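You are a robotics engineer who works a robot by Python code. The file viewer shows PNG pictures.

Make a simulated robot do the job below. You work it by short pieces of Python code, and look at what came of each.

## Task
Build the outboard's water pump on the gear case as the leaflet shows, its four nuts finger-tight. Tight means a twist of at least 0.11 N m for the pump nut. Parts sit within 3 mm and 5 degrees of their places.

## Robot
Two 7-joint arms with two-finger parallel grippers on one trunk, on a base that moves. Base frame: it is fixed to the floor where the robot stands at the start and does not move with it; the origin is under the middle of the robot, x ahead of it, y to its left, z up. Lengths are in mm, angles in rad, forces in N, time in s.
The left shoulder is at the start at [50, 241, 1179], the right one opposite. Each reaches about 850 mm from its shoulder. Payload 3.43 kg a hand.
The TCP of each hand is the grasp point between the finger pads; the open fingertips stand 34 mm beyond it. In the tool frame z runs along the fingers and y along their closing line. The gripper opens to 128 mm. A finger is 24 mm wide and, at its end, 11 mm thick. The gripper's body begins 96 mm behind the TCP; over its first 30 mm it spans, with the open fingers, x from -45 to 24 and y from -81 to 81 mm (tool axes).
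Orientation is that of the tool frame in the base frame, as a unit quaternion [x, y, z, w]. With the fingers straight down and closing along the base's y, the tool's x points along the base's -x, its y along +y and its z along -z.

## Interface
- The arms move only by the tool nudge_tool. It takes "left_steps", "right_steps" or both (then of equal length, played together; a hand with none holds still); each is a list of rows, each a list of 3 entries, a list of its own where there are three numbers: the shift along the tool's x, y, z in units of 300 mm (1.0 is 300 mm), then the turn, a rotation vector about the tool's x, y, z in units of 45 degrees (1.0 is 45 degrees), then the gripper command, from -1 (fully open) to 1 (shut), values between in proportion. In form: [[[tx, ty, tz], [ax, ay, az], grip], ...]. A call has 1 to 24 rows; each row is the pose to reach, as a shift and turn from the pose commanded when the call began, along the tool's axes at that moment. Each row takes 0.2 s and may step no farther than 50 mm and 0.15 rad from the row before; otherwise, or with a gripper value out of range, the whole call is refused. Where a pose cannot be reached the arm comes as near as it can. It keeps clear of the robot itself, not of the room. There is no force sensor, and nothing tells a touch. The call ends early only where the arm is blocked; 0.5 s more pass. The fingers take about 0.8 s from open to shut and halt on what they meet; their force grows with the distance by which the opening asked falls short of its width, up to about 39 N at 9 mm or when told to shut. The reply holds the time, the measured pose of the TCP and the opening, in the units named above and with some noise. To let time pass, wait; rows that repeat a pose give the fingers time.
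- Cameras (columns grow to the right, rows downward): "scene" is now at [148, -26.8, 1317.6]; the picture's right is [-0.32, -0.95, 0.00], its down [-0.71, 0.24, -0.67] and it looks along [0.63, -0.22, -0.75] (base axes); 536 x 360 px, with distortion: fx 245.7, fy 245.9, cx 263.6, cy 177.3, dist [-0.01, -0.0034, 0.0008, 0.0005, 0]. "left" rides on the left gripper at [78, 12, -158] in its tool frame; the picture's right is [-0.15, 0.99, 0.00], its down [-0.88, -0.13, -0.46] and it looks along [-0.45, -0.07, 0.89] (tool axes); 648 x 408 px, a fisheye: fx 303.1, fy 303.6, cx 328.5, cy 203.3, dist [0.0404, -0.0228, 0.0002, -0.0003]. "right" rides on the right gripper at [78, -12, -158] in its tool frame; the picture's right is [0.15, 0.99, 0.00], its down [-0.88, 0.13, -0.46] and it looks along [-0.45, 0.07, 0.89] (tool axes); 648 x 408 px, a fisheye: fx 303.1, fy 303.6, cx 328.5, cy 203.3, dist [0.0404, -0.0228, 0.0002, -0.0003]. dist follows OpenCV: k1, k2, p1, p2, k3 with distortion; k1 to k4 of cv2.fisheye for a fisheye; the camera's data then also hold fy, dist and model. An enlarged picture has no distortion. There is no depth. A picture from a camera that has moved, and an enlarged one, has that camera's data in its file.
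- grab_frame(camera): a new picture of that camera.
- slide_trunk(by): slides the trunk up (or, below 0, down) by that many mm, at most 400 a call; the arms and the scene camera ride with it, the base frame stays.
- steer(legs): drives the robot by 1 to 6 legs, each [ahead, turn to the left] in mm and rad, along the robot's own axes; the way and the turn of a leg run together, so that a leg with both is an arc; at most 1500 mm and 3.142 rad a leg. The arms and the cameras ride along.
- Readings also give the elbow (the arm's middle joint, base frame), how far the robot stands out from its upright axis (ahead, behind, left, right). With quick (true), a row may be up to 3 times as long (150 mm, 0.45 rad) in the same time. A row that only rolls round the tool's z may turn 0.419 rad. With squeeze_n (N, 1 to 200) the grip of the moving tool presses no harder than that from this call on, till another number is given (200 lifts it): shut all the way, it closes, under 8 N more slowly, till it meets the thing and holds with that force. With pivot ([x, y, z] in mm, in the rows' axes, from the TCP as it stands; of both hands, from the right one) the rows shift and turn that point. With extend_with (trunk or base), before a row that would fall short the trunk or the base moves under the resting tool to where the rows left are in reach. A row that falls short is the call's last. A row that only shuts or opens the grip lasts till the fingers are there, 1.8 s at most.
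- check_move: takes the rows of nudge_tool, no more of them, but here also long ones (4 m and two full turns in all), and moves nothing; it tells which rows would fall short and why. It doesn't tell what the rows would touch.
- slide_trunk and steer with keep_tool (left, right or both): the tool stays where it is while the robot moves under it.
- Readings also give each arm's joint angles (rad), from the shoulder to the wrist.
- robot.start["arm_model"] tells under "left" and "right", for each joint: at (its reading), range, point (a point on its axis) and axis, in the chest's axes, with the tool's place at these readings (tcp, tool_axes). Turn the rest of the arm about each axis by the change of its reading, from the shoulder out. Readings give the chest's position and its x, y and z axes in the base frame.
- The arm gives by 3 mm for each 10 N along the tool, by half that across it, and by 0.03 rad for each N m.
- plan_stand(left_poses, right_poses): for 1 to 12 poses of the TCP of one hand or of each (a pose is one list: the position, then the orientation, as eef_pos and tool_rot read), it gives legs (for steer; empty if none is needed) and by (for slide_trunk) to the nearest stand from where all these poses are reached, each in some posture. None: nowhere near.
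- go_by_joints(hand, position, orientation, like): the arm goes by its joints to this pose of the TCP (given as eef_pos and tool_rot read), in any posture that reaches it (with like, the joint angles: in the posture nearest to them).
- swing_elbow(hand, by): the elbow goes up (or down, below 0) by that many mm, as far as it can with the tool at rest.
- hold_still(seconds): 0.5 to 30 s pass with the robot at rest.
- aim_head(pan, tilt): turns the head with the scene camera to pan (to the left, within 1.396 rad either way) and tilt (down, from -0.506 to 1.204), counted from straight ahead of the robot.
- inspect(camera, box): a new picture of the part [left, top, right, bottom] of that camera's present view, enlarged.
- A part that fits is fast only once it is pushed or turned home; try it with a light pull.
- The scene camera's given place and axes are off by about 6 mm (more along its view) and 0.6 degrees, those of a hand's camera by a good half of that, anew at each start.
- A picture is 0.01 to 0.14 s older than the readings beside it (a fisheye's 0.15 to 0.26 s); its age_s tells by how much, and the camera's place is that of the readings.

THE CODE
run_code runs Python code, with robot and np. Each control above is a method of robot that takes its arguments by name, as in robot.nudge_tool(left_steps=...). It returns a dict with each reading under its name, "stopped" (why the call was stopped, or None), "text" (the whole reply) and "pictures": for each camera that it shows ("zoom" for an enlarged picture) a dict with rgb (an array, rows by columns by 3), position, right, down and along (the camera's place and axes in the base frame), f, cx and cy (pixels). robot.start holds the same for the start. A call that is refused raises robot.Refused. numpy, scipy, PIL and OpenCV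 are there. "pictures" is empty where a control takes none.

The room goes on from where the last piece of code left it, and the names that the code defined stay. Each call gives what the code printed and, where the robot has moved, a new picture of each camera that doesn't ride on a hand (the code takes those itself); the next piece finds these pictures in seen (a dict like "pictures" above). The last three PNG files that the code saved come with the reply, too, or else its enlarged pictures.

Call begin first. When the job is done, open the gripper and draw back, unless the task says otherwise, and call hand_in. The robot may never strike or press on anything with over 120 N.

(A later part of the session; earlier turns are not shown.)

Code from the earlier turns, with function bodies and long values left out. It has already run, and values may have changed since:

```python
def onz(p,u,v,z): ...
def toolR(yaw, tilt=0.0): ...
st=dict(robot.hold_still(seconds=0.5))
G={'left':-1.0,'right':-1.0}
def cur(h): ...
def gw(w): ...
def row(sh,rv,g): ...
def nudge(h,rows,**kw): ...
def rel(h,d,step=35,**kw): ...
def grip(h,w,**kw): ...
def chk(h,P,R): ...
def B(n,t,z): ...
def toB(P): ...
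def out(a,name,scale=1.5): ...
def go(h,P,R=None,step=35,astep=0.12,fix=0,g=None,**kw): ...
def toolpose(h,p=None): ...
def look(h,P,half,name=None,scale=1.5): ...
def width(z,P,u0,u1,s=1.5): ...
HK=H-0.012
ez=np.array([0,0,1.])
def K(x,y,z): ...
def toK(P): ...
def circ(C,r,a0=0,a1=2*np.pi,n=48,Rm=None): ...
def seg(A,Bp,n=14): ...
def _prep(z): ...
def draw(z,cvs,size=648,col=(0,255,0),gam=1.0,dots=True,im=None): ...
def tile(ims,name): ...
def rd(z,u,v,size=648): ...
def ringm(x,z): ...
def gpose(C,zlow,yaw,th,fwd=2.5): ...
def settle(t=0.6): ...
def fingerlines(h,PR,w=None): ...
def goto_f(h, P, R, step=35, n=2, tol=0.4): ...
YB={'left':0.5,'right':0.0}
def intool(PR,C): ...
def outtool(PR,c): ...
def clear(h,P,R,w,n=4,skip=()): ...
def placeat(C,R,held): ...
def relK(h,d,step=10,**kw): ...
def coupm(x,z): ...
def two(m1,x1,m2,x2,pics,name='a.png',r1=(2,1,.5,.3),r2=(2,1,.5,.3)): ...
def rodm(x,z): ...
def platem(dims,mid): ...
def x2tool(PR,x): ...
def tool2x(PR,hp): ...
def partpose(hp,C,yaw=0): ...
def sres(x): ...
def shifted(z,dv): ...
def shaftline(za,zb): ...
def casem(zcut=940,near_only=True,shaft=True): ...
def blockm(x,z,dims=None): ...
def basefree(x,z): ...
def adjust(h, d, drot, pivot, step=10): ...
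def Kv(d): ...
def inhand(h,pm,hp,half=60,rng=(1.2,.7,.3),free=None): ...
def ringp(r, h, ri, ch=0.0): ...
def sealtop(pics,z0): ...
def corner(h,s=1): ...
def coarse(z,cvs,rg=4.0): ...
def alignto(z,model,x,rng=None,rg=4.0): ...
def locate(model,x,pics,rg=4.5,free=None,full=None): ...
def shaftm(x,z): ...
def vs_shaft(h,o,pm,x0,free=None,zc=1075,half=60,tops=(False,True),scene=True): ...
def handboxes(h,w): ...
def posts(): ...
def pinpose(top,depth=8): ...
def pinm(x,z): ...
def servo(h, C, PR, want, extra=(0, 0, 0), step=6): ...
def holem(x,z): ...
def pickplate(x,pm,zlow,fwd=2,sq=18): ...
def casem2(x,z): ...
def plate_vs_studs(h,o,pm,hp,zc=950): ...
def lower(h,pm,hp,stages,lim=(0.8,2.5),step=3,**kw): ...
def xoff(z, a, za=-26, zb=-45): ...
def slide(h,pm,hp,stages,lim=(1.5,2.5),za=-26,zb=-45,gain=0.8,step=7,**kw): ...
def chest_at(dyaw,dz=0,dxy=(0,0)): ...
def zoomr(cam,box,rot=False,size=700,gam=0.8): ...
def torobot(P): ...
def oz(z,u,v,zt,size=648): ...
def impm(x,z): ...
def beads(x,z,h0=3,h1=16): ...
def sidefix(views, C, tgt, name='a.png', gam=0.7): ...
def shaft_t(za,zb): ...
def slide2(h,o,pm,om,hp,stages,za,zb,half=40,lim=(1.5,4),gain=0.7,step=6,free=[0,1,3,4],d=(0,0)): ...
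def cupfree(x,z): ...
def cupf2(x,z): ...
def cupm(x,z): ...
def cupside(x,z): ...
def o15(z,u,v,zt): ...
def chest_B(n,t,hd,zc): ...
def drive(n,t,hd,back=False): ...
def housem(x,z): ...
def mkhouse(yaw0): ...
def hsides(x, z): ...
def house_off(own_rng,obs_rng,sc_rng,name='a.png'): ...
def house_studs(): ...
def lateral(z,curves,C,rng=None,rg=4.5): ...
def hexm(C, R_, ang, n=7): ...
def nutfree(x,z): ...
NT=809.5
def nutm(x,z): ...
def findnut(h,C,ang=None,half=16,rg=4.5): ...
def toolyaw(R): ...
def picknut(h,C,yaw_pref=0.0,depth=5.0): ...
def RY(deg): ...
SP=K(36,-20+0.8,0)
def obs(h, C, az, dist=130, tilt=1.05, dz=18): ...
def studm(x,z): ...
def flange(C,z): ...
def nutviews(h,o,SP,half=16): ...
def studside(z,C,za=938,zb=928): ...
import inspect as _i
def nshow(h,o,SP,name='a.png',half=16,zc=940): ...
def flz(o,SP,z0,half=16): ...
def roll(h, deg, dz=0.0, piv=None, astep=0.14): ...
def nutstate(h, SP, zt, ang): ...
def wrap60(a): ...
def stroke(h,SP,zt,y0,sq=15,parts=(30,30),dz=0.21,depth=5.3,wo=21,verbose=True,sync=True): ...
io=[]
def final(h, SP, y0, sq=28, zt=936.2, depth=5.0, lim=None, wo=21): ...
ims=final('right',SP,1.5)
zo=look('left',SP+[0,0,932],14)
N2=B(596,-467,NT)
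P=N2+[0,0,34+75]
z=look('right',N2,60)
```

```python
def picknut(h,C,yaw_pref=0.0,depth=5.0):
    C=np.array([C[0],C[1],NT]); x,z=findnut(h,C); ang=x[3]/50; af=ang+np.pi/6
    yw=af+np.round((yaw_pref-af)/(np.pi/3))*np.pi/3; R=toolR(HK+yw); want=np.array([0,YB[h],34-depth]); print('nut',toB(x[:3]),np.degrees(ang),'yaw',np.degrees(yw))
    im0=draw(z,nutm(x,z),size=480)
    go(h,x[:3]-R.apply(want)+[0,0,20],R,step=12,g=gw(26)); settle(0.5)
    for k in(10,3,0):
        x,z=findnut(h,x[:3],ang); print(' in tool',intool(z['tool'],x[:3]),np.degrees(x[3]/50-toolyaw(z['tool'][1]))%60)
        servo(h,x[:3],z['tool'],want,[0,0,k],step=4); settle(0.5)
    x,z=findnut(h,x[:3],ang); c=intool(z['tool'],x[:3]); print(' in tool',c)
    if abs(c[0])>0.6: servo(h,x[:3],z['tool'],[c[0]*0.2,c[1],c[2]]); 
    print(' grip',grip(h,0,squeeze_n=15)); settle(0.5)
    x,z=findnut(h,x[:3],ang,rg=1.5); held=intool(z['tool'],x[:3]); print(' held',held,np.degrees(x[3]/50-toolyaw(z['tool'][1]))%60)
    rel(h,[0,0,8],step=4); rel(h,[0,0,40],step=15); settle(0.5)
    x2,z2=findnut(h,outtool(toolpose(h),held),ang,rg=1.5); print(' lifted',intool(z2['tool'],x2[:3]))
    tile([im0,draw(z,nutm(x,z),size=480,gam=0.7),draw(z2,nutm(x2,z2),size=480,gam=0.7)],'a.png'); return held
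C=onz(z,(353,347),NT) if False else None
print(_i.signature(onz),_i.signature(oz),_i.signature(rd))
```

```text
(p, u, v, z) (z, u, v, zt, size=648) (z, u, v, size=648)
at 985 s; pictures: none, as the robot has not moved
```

```python
C=oz(z,353,347,NT); print(toB(C))
held=picknut('right',C,0.0)
```

```text
[ 596.81 -461.22  809.5 ]
nut [ 597.41 -461.3   809.5 ] 26.072233803031363 yaw -3.927766196968634
 in tool [-2.25 -0.21 49.21] 30.500680939463287
 in tool [ 0.6  -0.15 39.86] 30.557806354512408
 in tool [-0.75  0.84 33.04] 30.601450051516323
 in tool [ 0.13 -0.77 27.07]
 grip 12.7
 held [ 0.1  -0.24 27.07] 29.2985722108061
 lifted [ 0.11 -0.25 27.07]
at 995 s; pictures: scene, a.png
```

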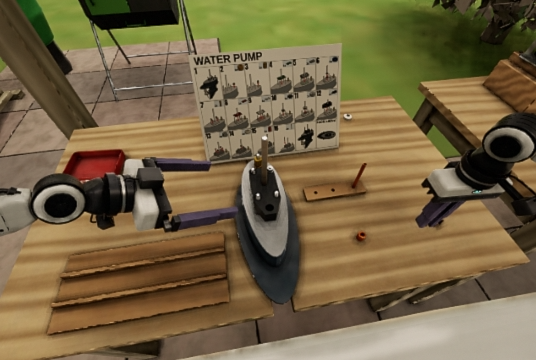

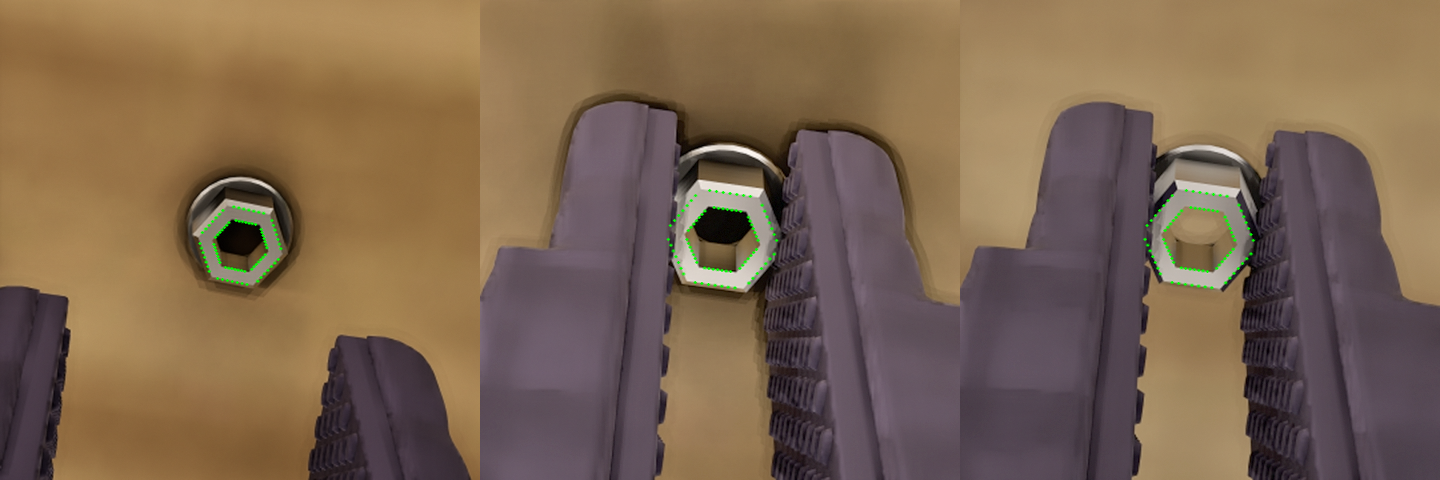

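```python
SP1=SP.copy(); SP=K(-36,20.8,0)
P,R=obs('left',SP+[0,0,942],100,dist=150); print(toK(cur('left')[0]),toK(P),chk('left',P,R))
go('left',P,R,step=15)
p0=cur('right')[0]; go('right',np.r_[p0[:2],1135],RY(0))
Pm=K(0,-150,1135); go('right',Pm,RY(90)); print(st['right_joint angles'])
Ph=placeat(SP+[0,0,1105],RY(181),held); print(chk('right',Ph,RY(181)))
go('right',Ph,RY(181)); print(st['right_joint angles'])
Ph=placeat(SP+[0,0,975],RY(181),held); print(clear('right',Ph,RY(181),13)); go('right',Ph,RY(181),step=20); settle(0.5)
z,zo,zs=nshow('right','left',SP,half=30,zc=950)
```

```text
[-14.57 123.45 957.3 ] [-62.05 168.52 960.  ] every row is in reach
[1.841, 0.771, -1.482, 1.66, 1.796, -1.824, -0.653]
every row is in reach
[1.824, 0.347, -1.45, 1.62, 1.822, -1.77, -1.854]
[(16.7, 'shaft', 'fin+1'), (17.9, 'shaft', 'tip+1'), (24.7, 'stud-1+1', 'tip+1'), (24.9, 'stud-1+1', 'tip-1')]
nut by tool [-35.43  21.28 973.69] yaw -178.94788920173457 w 12.6 tilt [-0.05  0.27]
at 1008 s; pictures: scene, a.png
```

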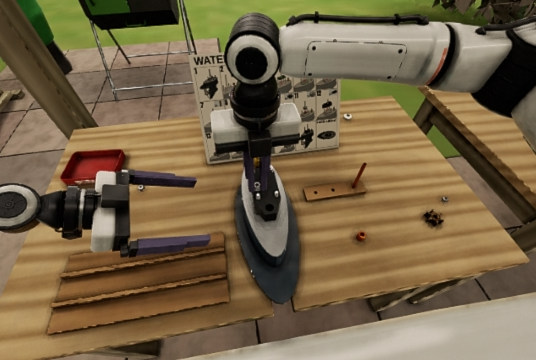

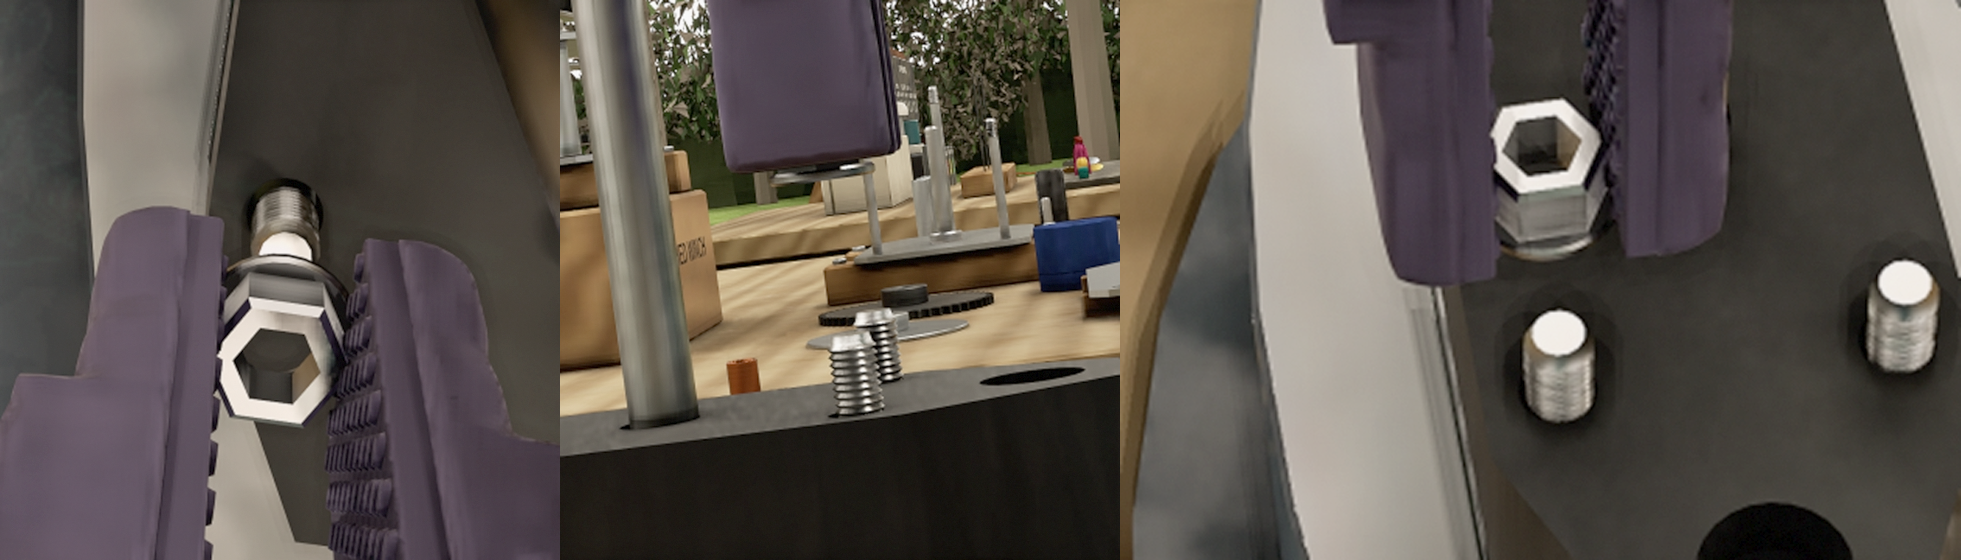

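```python
def nalign(h,o,SP,views=('o','s')):
    PR=toolpose(h); c=outtool(PR,held); vs=[]; ang=toolyaw(PR[1])+np.pi/6
    zo=look(o,SP+[0,0,942],16); x,_=None,None
    e=np.cross(c-zo['position'],ez); e/=np.linalg.norm(e)
    s0=coarse(zo,flange(c,zo),2.0); co=c+[0,0,s0[2]]
    vs.append((zo,flange(co,zo)))
    for cam in views[1:]:
        zz=look('scene' if cam=='s' else h,SP+[0,0,944],16); x,_=findnut('scene' if cam=='s' else h,c,ang,rg=2.5) if cam!='s' else (np.r_[c+coarse(zz,nutm([*c,ang*50],zz),3)*0,ang*50],None)
        cv=nutm([*c,ang*50],zz); s0=coarse(zz,cv,3.0); dv=c-zz['position']; e=np.cross(dv,ez); e/=np.linalg.norm(e); s0=s0-e*(s0@e)
        vs.append((zz,[q+s0 for q in cv]))
    print('nut by tool',toK(c))
    return sidefix(vs,c,lambda z,C:studside(z,C))
relK('right',[-0.5,-0.4,-18.5],step=6); settle(0.6)
d=nalign('right','left',SP,views=('o','s','h'))
```

```text
nut by tool [-36.34  22.1  956.66]
lateral [-0.05  0.76  2.37] move [-0.45  0.83]
at 1010 s; pictures: scene, a.png
```

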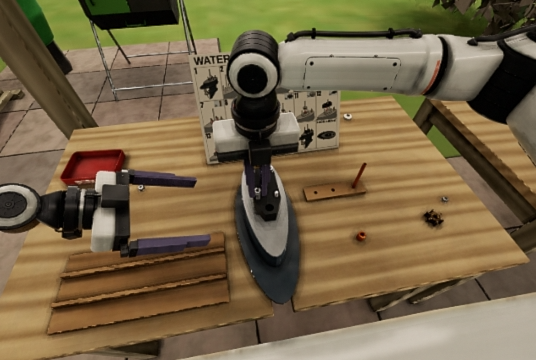

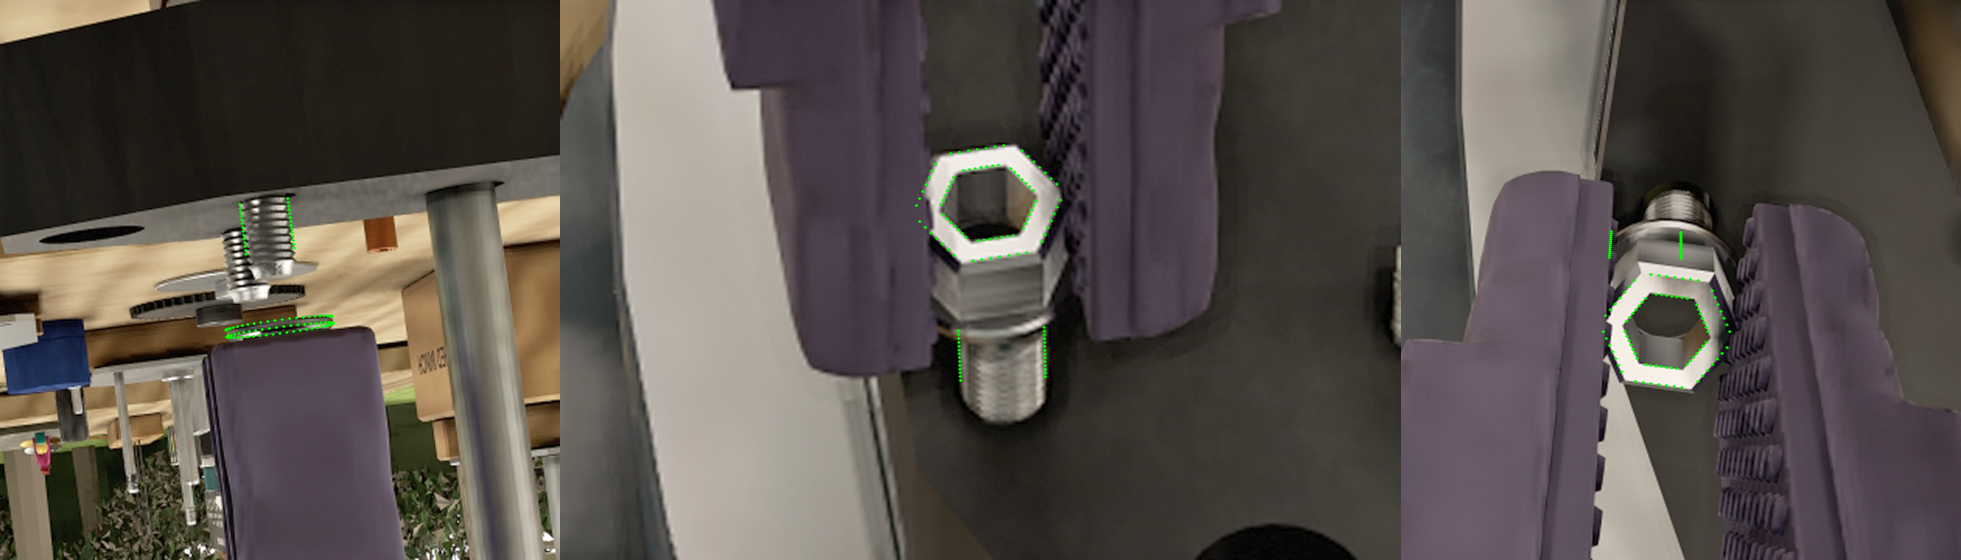

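```python
relK('right',[0.1,-0.8,-5.5],step=3); settle(0.6)
def nalign(h,o,SP,za=936,zb=928):
    PR=toolpose(h); c=outtool(PR,held); vs=[]; ang=toolyaw(PR[1])+np.pi/6
    zo=look(o,SP+[0,0,942],16); s0=coarse(zo,flange(c,zo),2.0); vs.append((zo,flange(c+[0,0,s0[2]],zo)))
    zz=look('scene',SP+[0,0,944],16); cv=nutm([*c,ang*50],zz); s0=coarse(zz,cv,3.0); dv=c-zz['position']; e=np.cross(dv,ez); e/=np.linalg.norm(e); s0=s0-e*(s0@e)
    vs.append((zz,[q+s0 for q in cv])); print('nut by tool',toK(c))
    return sidefix(vs,c,lambda z,C:studside(z,C,za,zb))
d=nalign('right','left',SP,933,927.5)
```

```text
nut by tool [-36.11  19.27 950.01]
lateral [-0.21  0.34] move [ 0.26 -0.37]
at 1011 s; pictures: scene, a.png
```

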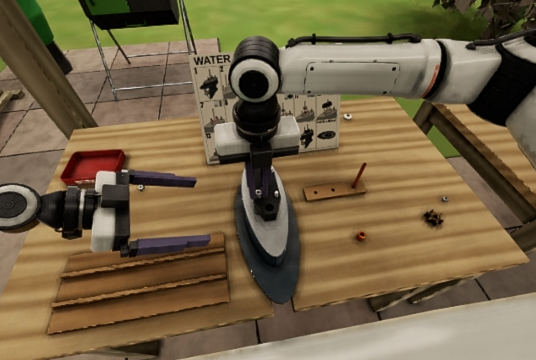

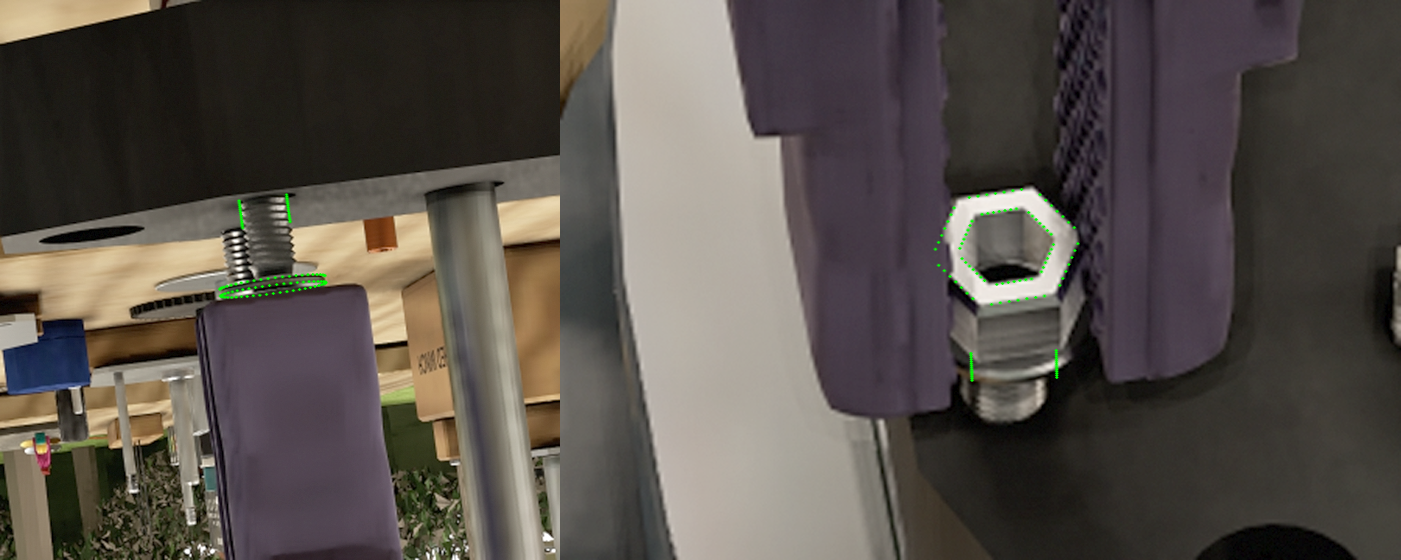

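```python
def nlower(h,o,SP,steps,first=(0,0)):
    for k,dz in enumerate(steps):
        relK(h,[first[0] if k==0 else 0,first[1] if k==0 else 0,-dz],step=1); settle(0.5)
        PR=toolpose(h); c=outtool(PR,held); x,zz=findnut(h,c,toolyaw(PR[1])+np.pi/6,rg=1.5); sl=intool(zz['tool'],x[:3])-held
        print(k,toK(c),'slip',sl,'w',st[h+'_gripper_width'])
        if np.abs(sl).max()>0.2: break
nlower('right','left',SP,[2,2],first=(0.1,0.5))
z,zo,zs=nshow('right','left',SP)
```

```text
0 [-36.77  21.59 948.33] slip [-0.03 -0.01  0.  ] w 12.6
1 [-36.3   20.27 944.09] slip [-0.02  0.   -0.  ] w 12.6
nut by tool [-36.3   20.27 944.09] yaw -178.92465974854917 w 12.6 tilt [0.06 0.2 ]
at 1014 s; pictures: scene, a.png
```

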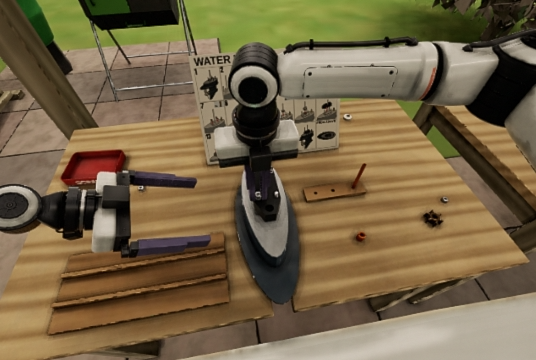

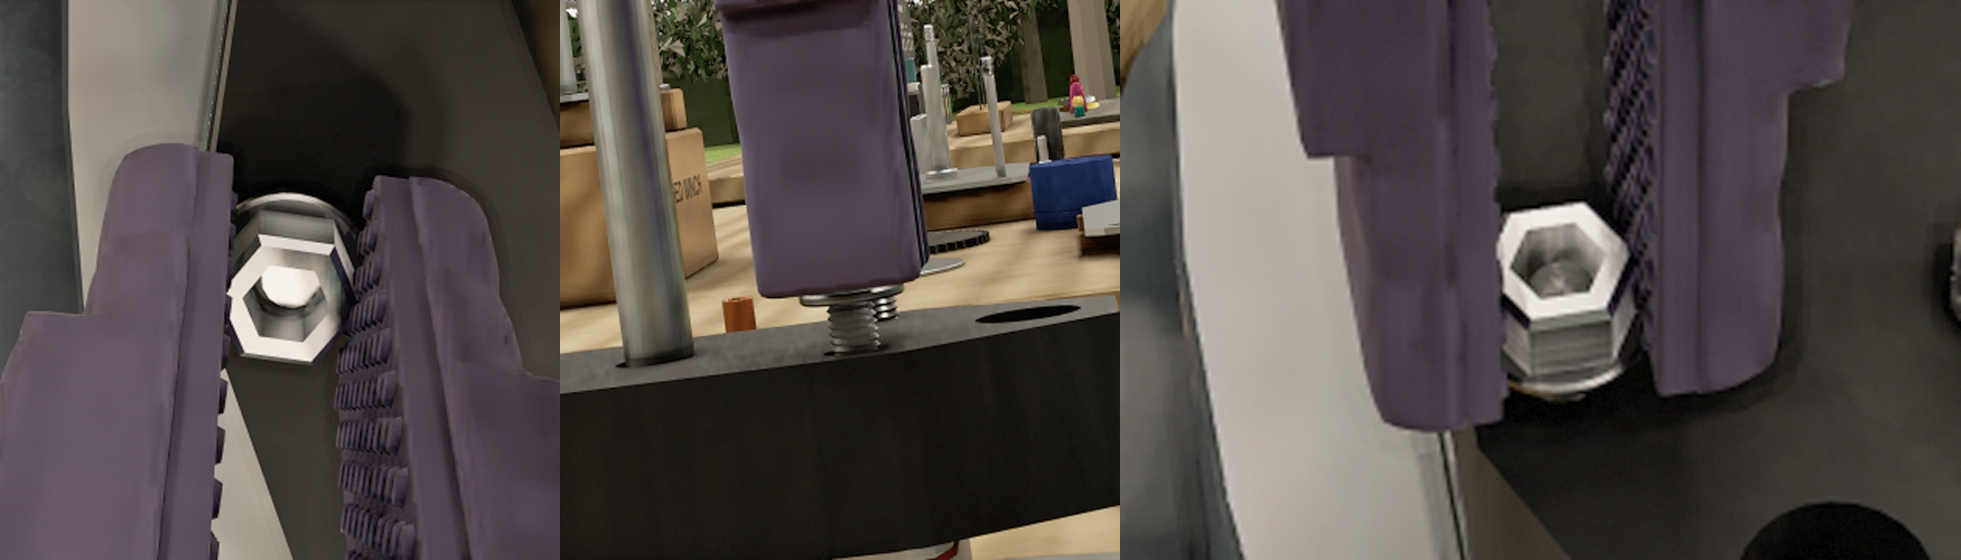

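```python
print(clear('right',*toolpose('right'),13))
def tocontact(h,SP,zt=940.9):
    for k in range(5):
        PR=toolpose(h); c=outtool(PR,held); x,zz=findnut(h,c,toolyaw(PR[1])+np.pi/6,rg=1.5); sl=intool(zz['tool'],x[:3])-held
        print(k,toK(c),'slip',sl,'w',st[h+'_gripper_width'])
        if np.abs(sl).max()>0.2 or c[2]<zt+0.5: break
        relK(h,[0,0,-min(1.5,c[2]-zt+0.3)],step=1); settle(0.5)
tocontact('right',SP)
zo=look('left',SP+[0,0,934],14); io=[draw(zo,[],size=560,gam=0.7)[::-1,::-1]]
roll('right',60,dz=0.3); print(st['right_gripper_width'])
zt=941.2; ims=[]
for k in range(5):
    r=stroke('right',SP,zt,181)
    if r is None or r['slip']: break
    ims.append(r['im']); zt-=0.21
zo=look('left',SP+[0,0,934],14); io.append(draw(zo,[],size=560,gam=0.7)[::-1,::-1])
tile(ims[-4:],'b.png'); tile(io,'a.png')
```

```text
[(2.4, 'stud-1+1', 'tip+1'), (2.6, 'stud-1+1', 'tip-1'), (6.3, 'shaft', 'body'), (17.1, 'shaft', 'fin+1')]
0 [-36.3   20.27 944.09] slip [-0.02  0.   -0.  ] w 12.6
1 [-36.23  20.3  944.15] slip [-0.02  0.   -0.  ] w 12.6
2 [-36.47  21.15 943.79] slip [-0.02  0.01 -0.  ] w 12.6
3 [-35.78  20.28 941.13] slip [-0.05 -0.01  0.  ] w 12.6
12.6
off [ 2.4  0.3 -2.3] flats 0.2 w [12.4, 12.4, 12.4] tips 933.6 
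off [-1.6  0.6  2.5] flats -0.5 w [12.4, 12.3, 12.3] tips 938.1 
off [-0.   0.  -0.7] flats -0.7 w [12.5, 12.4, 12.4] tips 934.8 
off [ 0.6  0.  -1.9] flats -0.6 w [12.6, 12.6, 12.6] tips 933.4 
off [ 1.  -0.3 -0.8] flats -0.4 w [12.5, 12.5, 12.5] tips 934.3
at 1055 s; pictures: scene, b.png, a.png
```

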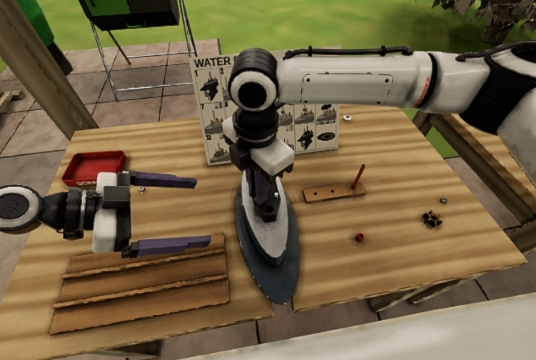

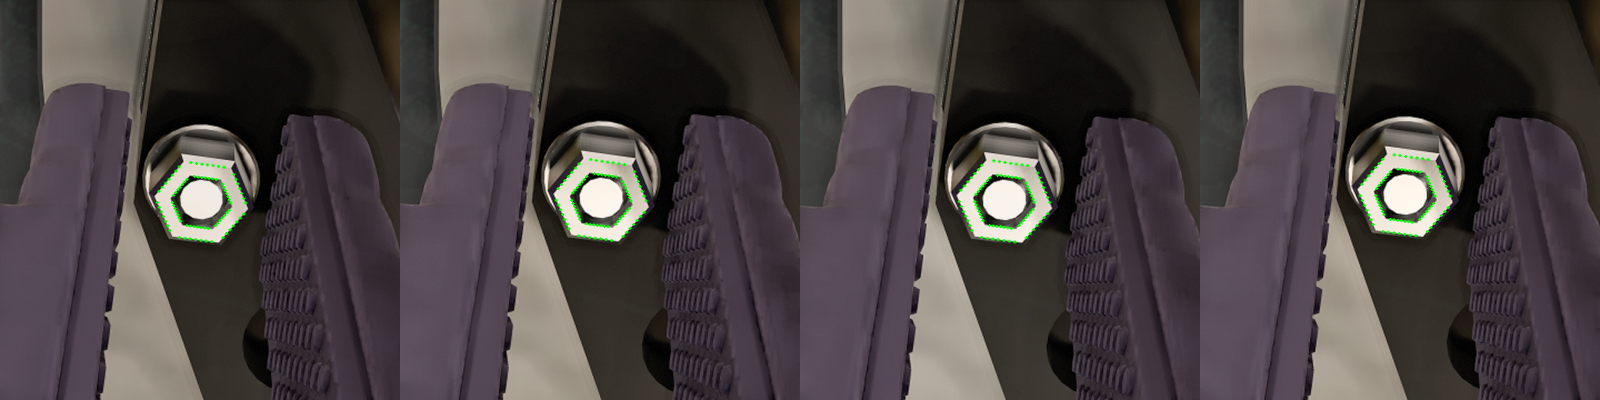

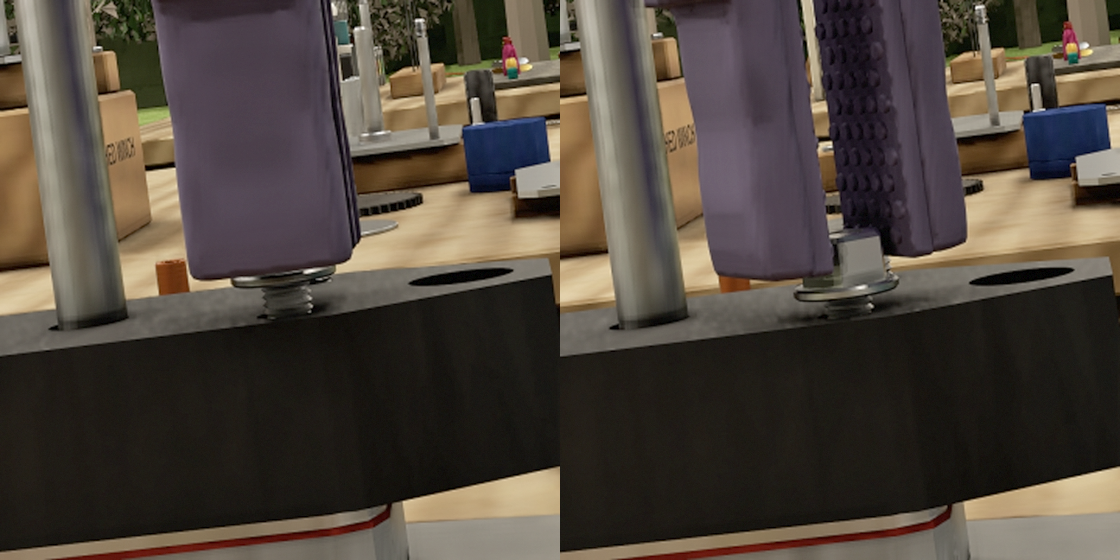

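```python
def rundown(h,o,SP,zt,y0,n=22):
    ims=[]
    for k in range(n):
        r=stroke(h,SP,zt,y0,parts=(30,30) if zt>937.6 else (20,20,20),depth=5.0,dz=0.21 if zt>936.4 else 0.05)
        if r is None: break
        ims.append(r['im'])
        if r['slip']: break
        zt=max(936.3,zt-0.21)
    zo=look(o,SP+[0,0,934],14); a=draw(zo,[],size=560,gam=0.7)
    tile(ims[-2:]+[a[::-1,::-1] if o!='scene' else a],'a.png'); return zt,r
zt,r=rundown('right','left',SP,939.9,181); print(zt)
```

```text
off [-1.3  0.3  0.5] flats -0.5 w [12.6, 12.5, 12.6] tips 935.4 
off [ 0.9 -0.6 -0.6] flats -0.5 w [12.8, 12.8, 12.8] tips 934.1 
off [-1.4  0.4 -0.5] flats -0.8 w [12.8, 12.7, 12.7] tips 934.0 
off [ 0.3  0.2 -1.3] flats -0.4 w [12.4, 12.3, 12.4] tips 933.0 
off [ 0.8  0.  -0.9] flats -0.1 w [12.5, 12.5, 12.5] tips 933.2 
off [ 1.2  0.7 -1. ] flats -1.0 w [12.2, 12.2, 12.2] tips 932.8 
off [-0.4 -0.1  1.3] flats -0.2 w [13.0, 12.9, 12.9] tips 935.0 
off [ 0.4  1.4 -0.1] flats -0.3 w [12.5, 12.4, 12.4] tips 933.4 
off [-1.3 -1.2  0.5] flats -0.9 w [12.7, 12.7, 12.7] tips 933.7 
off [ 0.5 -0.5 -0. ] flats -0.6 w [12.5, 12.4, 12.4] tips 933.0 
off [ 1.6 -0.9 -0. ] flats -0.3 w [12.6, 12.6, 12.6] tips 932.8 
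off [0.  0.5 0.9] flats -0.3 w [12.6, 12.6, 12.6, 12.6] tips 933.5 
off [-0.7  0.6  0.6] flats -0.3 w [12.4, 12.4, 12.4, 12.4] tips 932.9 
off [-0.4  0.4  1.2] flats -0.8 w [12.3, 12.2, 12.2, 12.2] tips 933.4 
off [ 0.4 -0.5 -0.8] flats 0.2 w [12.7, 12.7, 12.7, 12.7] tips 931.2 
off [-0.3 -0.1 -1.7] flats -0.6 w [12.5, 12.4, 12.4, 12.4] tips 930.1 
off [-0.3 -0.3 -1. ] flats -0.3 w [12.5, 12.4, 12.4, 12.4] tips 930.5 
off [-0.2 -0.6 -0.4] flats 0.0 w [12.8, 12.8, 12.8, 12.9] tips 930.9 
off [-0.   1.2  1. ] flats 2.2 w [12.7, 12.7, 13.1, 14.0] tips 932.3 SLIP
936.3
at 1196 s; pictures: scene, a.png
```

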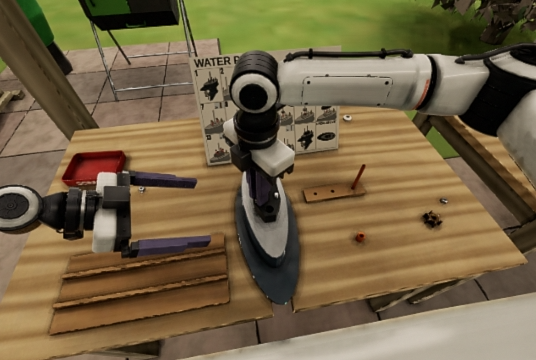

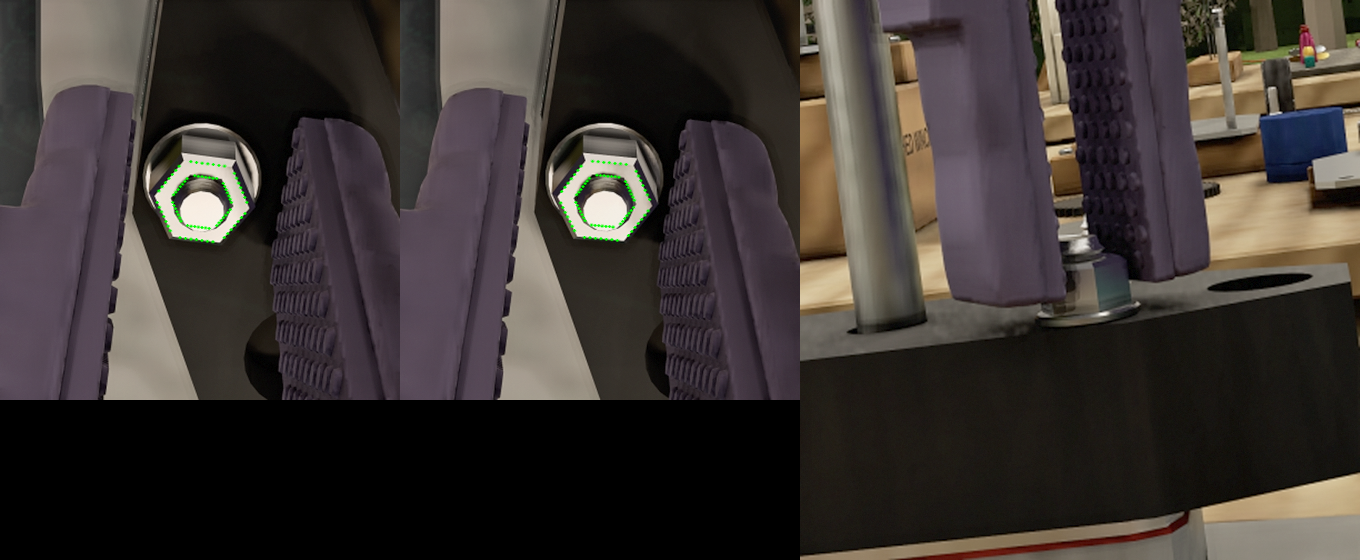

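```python
def final(h,SP,y0,sq=28,zt=936.2,depth=5.0,wo=21):
    # y0: start of the safe yaw window (degrees); the window runs to y0-62
    grip(h,wo); piv=np.array([0,YB[h],34-depth]); ty=np.degrees(toolyaw(toolpose(h)[1])); back=(y0-ty+180)%360-180
    if abs(back)>0.5: roll(h,-back,piv=piv)
    settle(0.5); x,z=findnut(h,SP+[0,0,zt],None,rg=2.5); ty=np.degrees(toolyaw(z['tool'][1])); a0=np.degrees(x[3]/50)
    d0=wrap60(a0-30-ty); im0=draw(z,nutm(x,z),size=400,gam=0.8); c=intool(z['tool'],x[:3]); e=c-piv; e=np.where(np.abs(e)>[0.8,0.5,1.0],e,0)
    if np.abs(e).max()>4: print('far',e); return
    if np.any(e!=0): nudge(h,[row(e*0.6,[0,0,0],G[h])])
    used=0; pre=-d0 if d0<0 else (60-d0 if d0>9 else 0)
    if pre>1: roll(h,pre,piv=piv); used=pre
    ws=[grip(h,0,squeeze_n=sq)]; tw=0
    while used<61:
        s=min(7,62-used); roll(h,s,piv=piv); used+=s; tw+=s; ws.append(st[h+'_gripper_width'])
        if ws[-1]>min(ws)+0.9: break
    grip(h,wo); roll(h,-used,piv=piv); settle(0.5)
    x,z=findnut(h,SP+[0,0,zt],None,rg=2.5); a1=np.degrees(x[3]/50)
    print('flats',round(d0,1),'w',ws,'hand turned',round(tw),'nut turned (mod 60) %.1f'%((a0-a1+5)%60-5),'hex',round(a1%60,1))
    return [im0,draw(z,nutm(x,z),size=400,gam=0.8)]
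ims=final('right',SP,181)
zo=look('left',SP+[0,0,932],14); tile(ims+[draw(zo,[],size=560,gam=0.7)[::-1,::-1]],'a.png')
```

```text
flats 19.8 w [12.6, 12.6, 12.6, 12.6] hand turned 21 nut turned (mod 60) 18.4 hex 32.5
at 1207 s; pictures: scene, a.png
```

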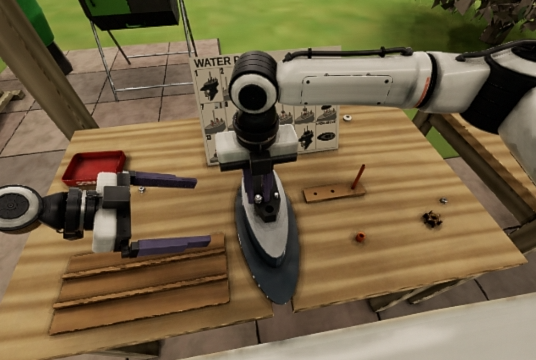

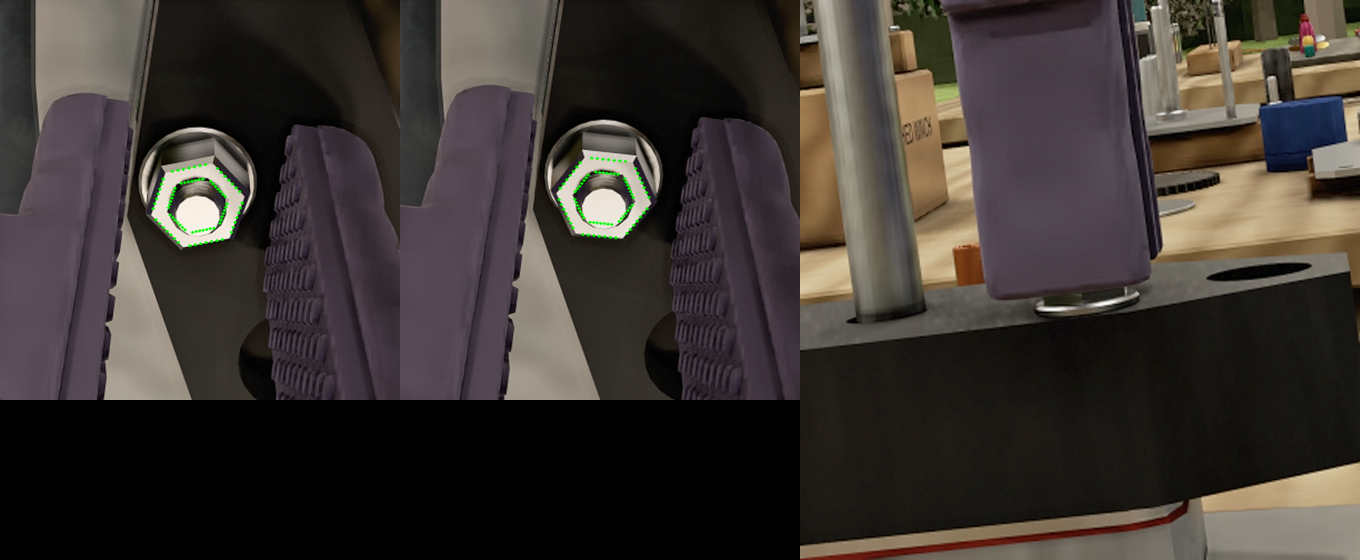

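```python
ims=final('right',SP,181)
zo=look('left',SP+[0,0,932],14); tile(ims+[draw(zo,[],size=560,gam=0.7)[::-1,::-1]],'a.png')
```

```text
flats 1.5 w [12.2, 12.2, 12.2, 12.3, 12.3, 12.3, 12.9, 13.3] hand turned 49 nut turned (mod 60) 34.5 hex 58.0
at 1217 s; pictures: scene, a.png
```

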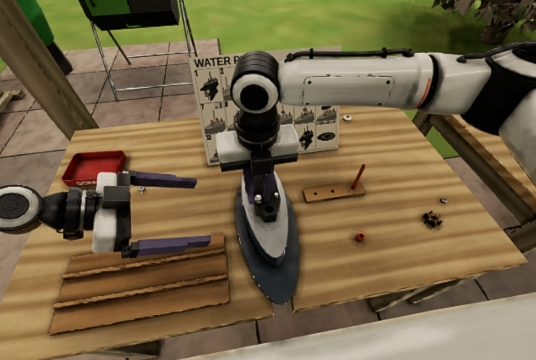

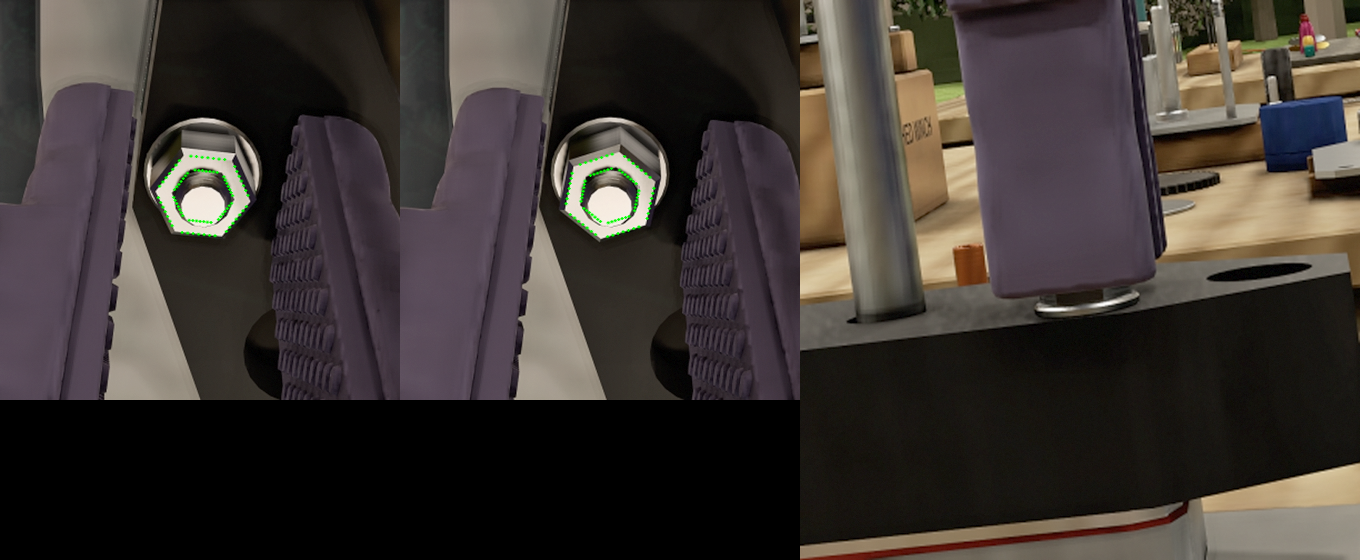

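```python
SP2=SP.copy()
rel('right',[0,0,20],step=7); rel('right',[0,0,150],step=30)
go('right',K(0,-150,1135),RY(90))
N3=B(671,-600,NT); P=N3+[0,0,34+75]
print(chk('right',np.r_[P[:2],1120],RY(0)))
go('right',np.r_[P[:2],1120],RY(0),g=gw(30)); go('right',P+[0,0,5],RY(0)); settle(0.5)
z=look('right',N3,60); out(draw(z,[circ(N3,8.5)]),'a.png',1); print(st['right_joint angles'])
```

```text
every row is in reach
[1.562, 1.361, -1.806, 1.339, 1.623, -1.33, -0.037]
at 1228 s; pictures: scene, a.png
```

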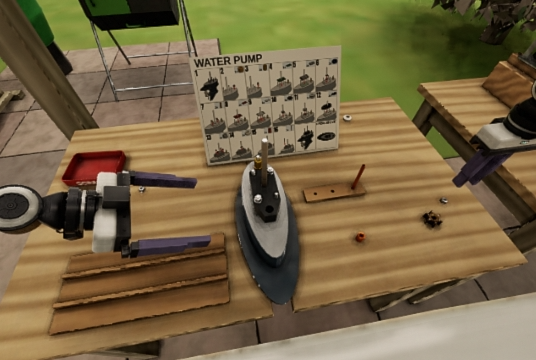

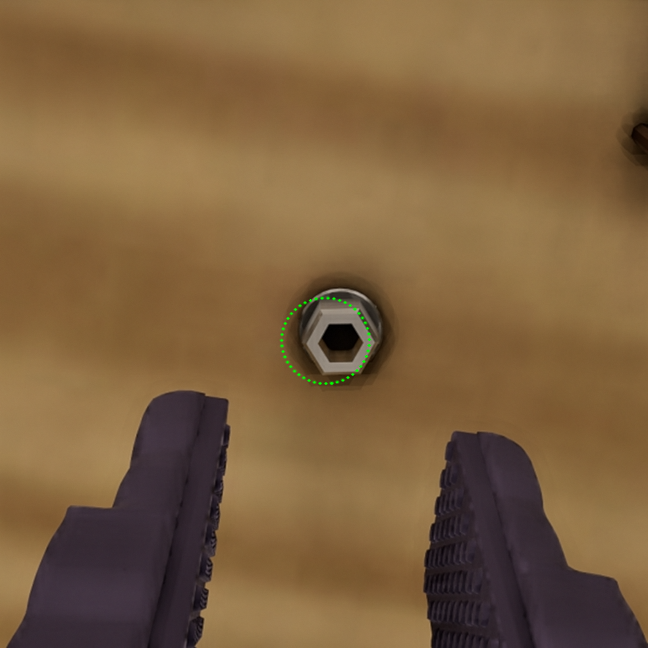

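```python
C=oz(z,340,343,NT); print(toB(C))
held=picknut('right',C,0.0)
```

```text
[ 671.06 -597.06  809.5 ]
nut [ 671.05 -596.98  809.5 ] 39.31298673408219 yaw 9.312986734082193
 in tool [-1.15  1.47 52.7 ] 29.50097839725485
 in tool [-0.46 -0.21 40.32] 29.872998383092483
 in tool [ 0.15 -0.39 33.69] 29.78106418770688
 in tool [ 0.    0.49 27.81]
 grip 12.3
 held [-0.02 -0.18 27.76] 29.58868815107063
 lifted [-0.01 -0.19 27.76]
at 1239 s; pictures: scene, a.png
```

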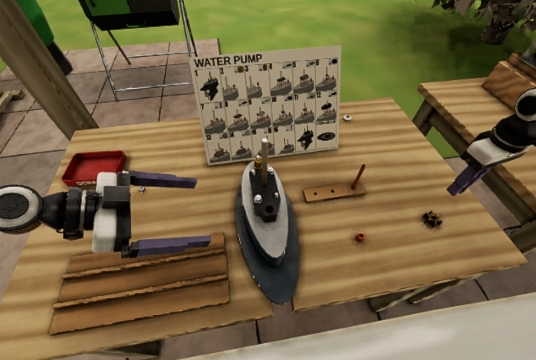

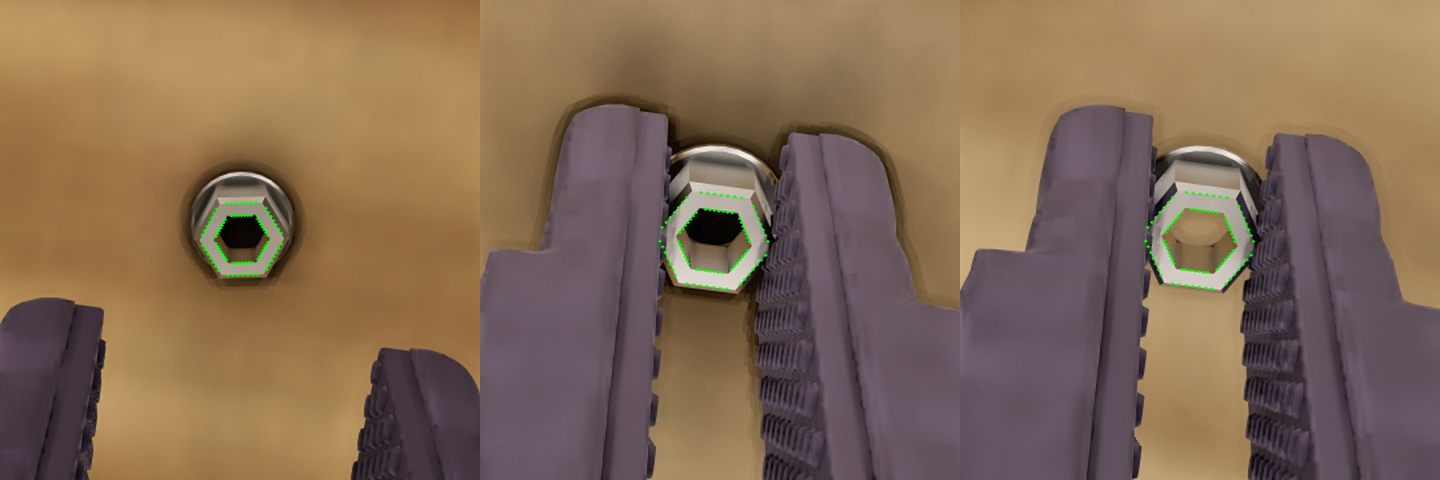

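```python
SP=K(36,20.8,0); print(toB(SP))
P,R=obs('left',SP+[0,0,942],110,dist=150); print(toK(P),chk('left',P,R))
go('left',P,R,step=15)
p0=cur('right')[0]; go('right',np.r_[p0[:2],1135],RY(0))
Ph=placeat(SP+[0,0,1105],RY(-1),held); print(chk('right',Ph,RY(-1)))
go('right',Ph,RY(-1)); print(st['right_joint angles'])
Ph=placeat(SP+[0,0,975],RY(-1),held); print(clear('right',Ph,RY(-1),13)); go('right',Ph,RY(-1),step=20); settle(0.5)
c=toK(outtool(toolpose('right'),held)); print(c)
relK('right',[36-c[0],20.8-c[1],957-c[2]],step=6); settle(0.6)
d=nalign('right','left',SP,934,927.5)
```

```text
[758.55 -80.83   0.  ]
[-15.3  161.75 960.  ] every row is in reach
every row is in reach
[1.873, 0.258, -1.583, 1.321, 1.838, -1.71, 1.082]
[(16.6, 'shaft', 'fin-1'), (17.8, 'shaft', 'tip-1'), (25.3, 'stud+1+1', 'tip-1'), (25.7, 'stud+1+1', 'tip+1')]
[ 38.17  22.25 974.35]
nut by tool [ 36.35  20.56 955.9 ]
lateral [ 0.58 -0.89] move [-0.91  0.99]
at 1250 s; pictures: scene, a.png
```

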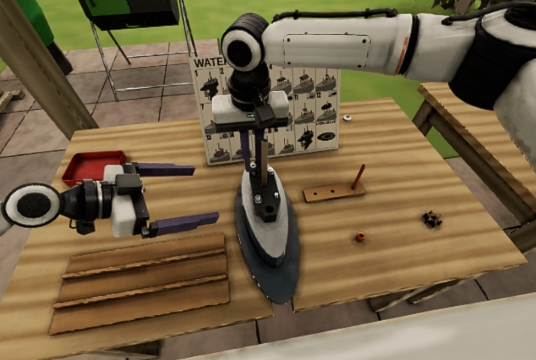

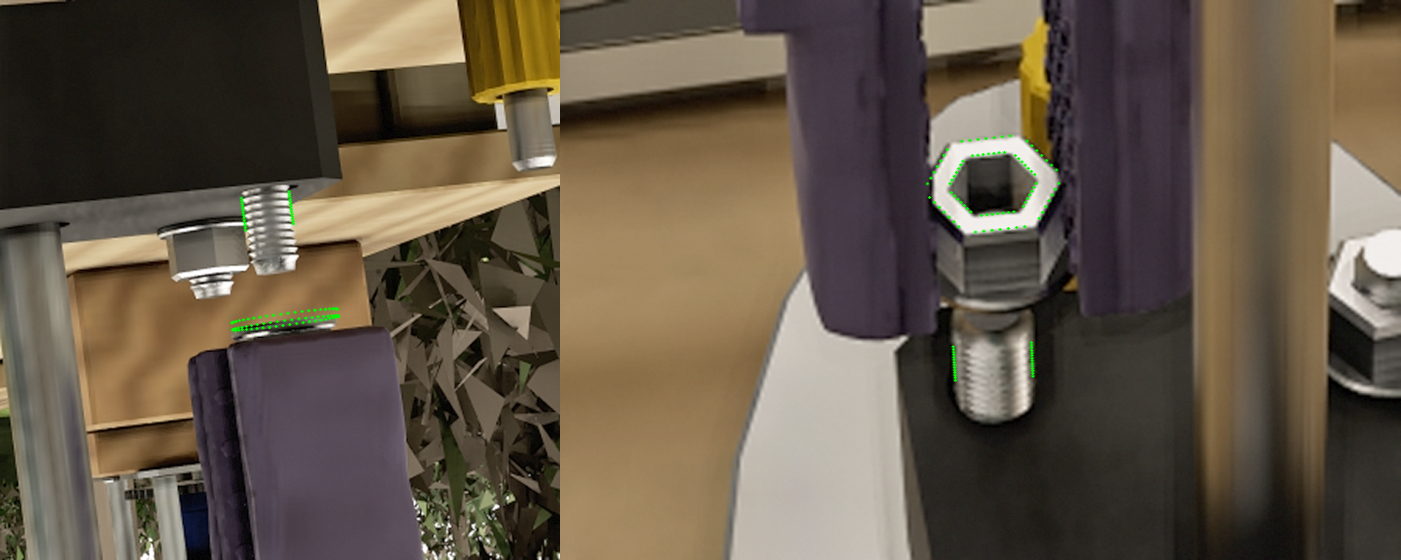

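```python
relK('right',[-1.1,0.7,-5.5],step=3); settle(0.6)
z,zo,zs=nshow('right','left',SP)
```

```text
nut by tool [ 34.64  22.16 951.84] yaw -1.4544265133451049 w 12.2 tilt [-0.1   0.09]
at 1251 s; pictures: scene, a.png
```

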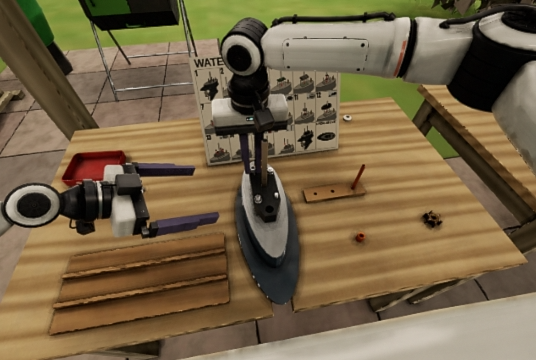

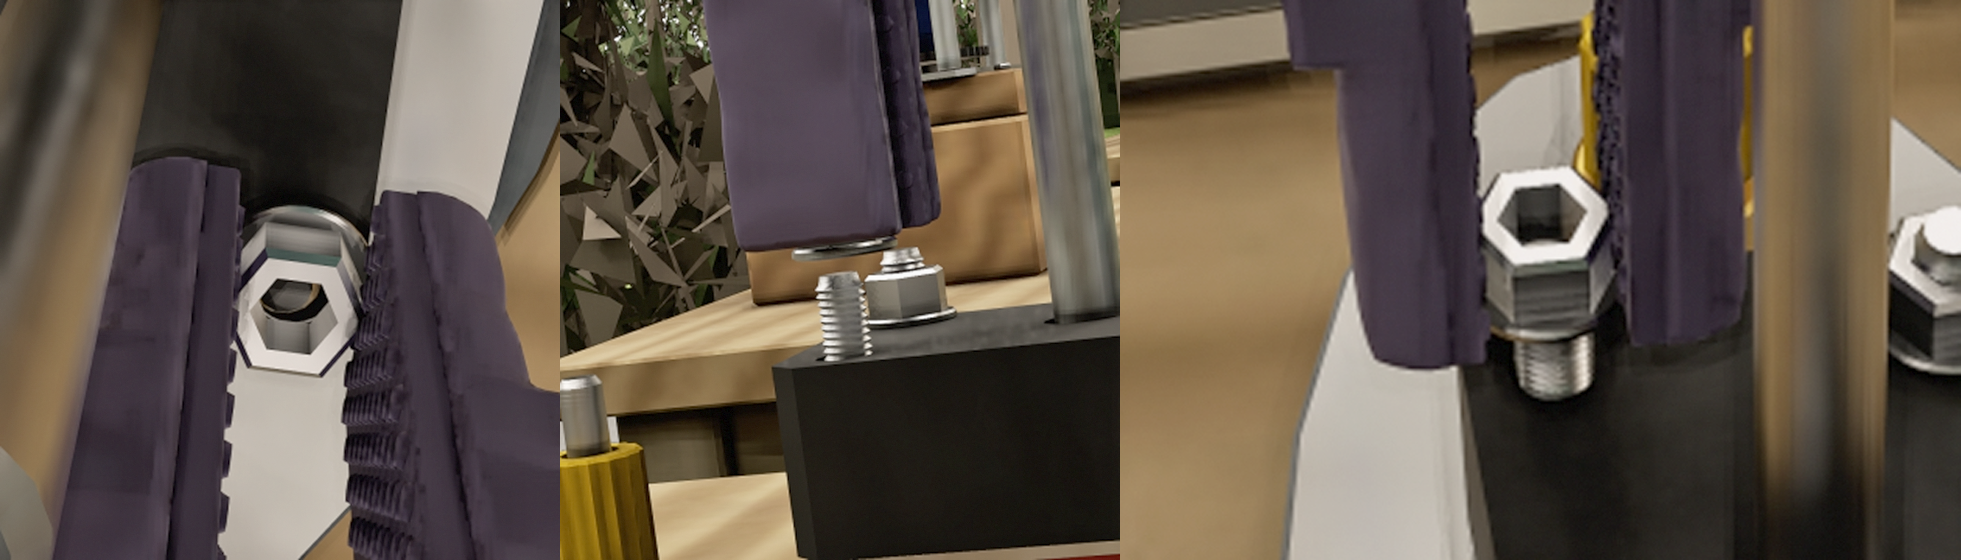

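```python
relK('right',[0.6,-0.2,-2.0],step=1); settle(0.6)
z,zo,zs=nshow('right','left',SP)
```

```text
nut by tool [ 34.24  20.33 948.57] yaw -1.4445620039438203 w 12.2 tilt [-0.08  0.06]
at 1253 s; pictures: scene, a.png
```

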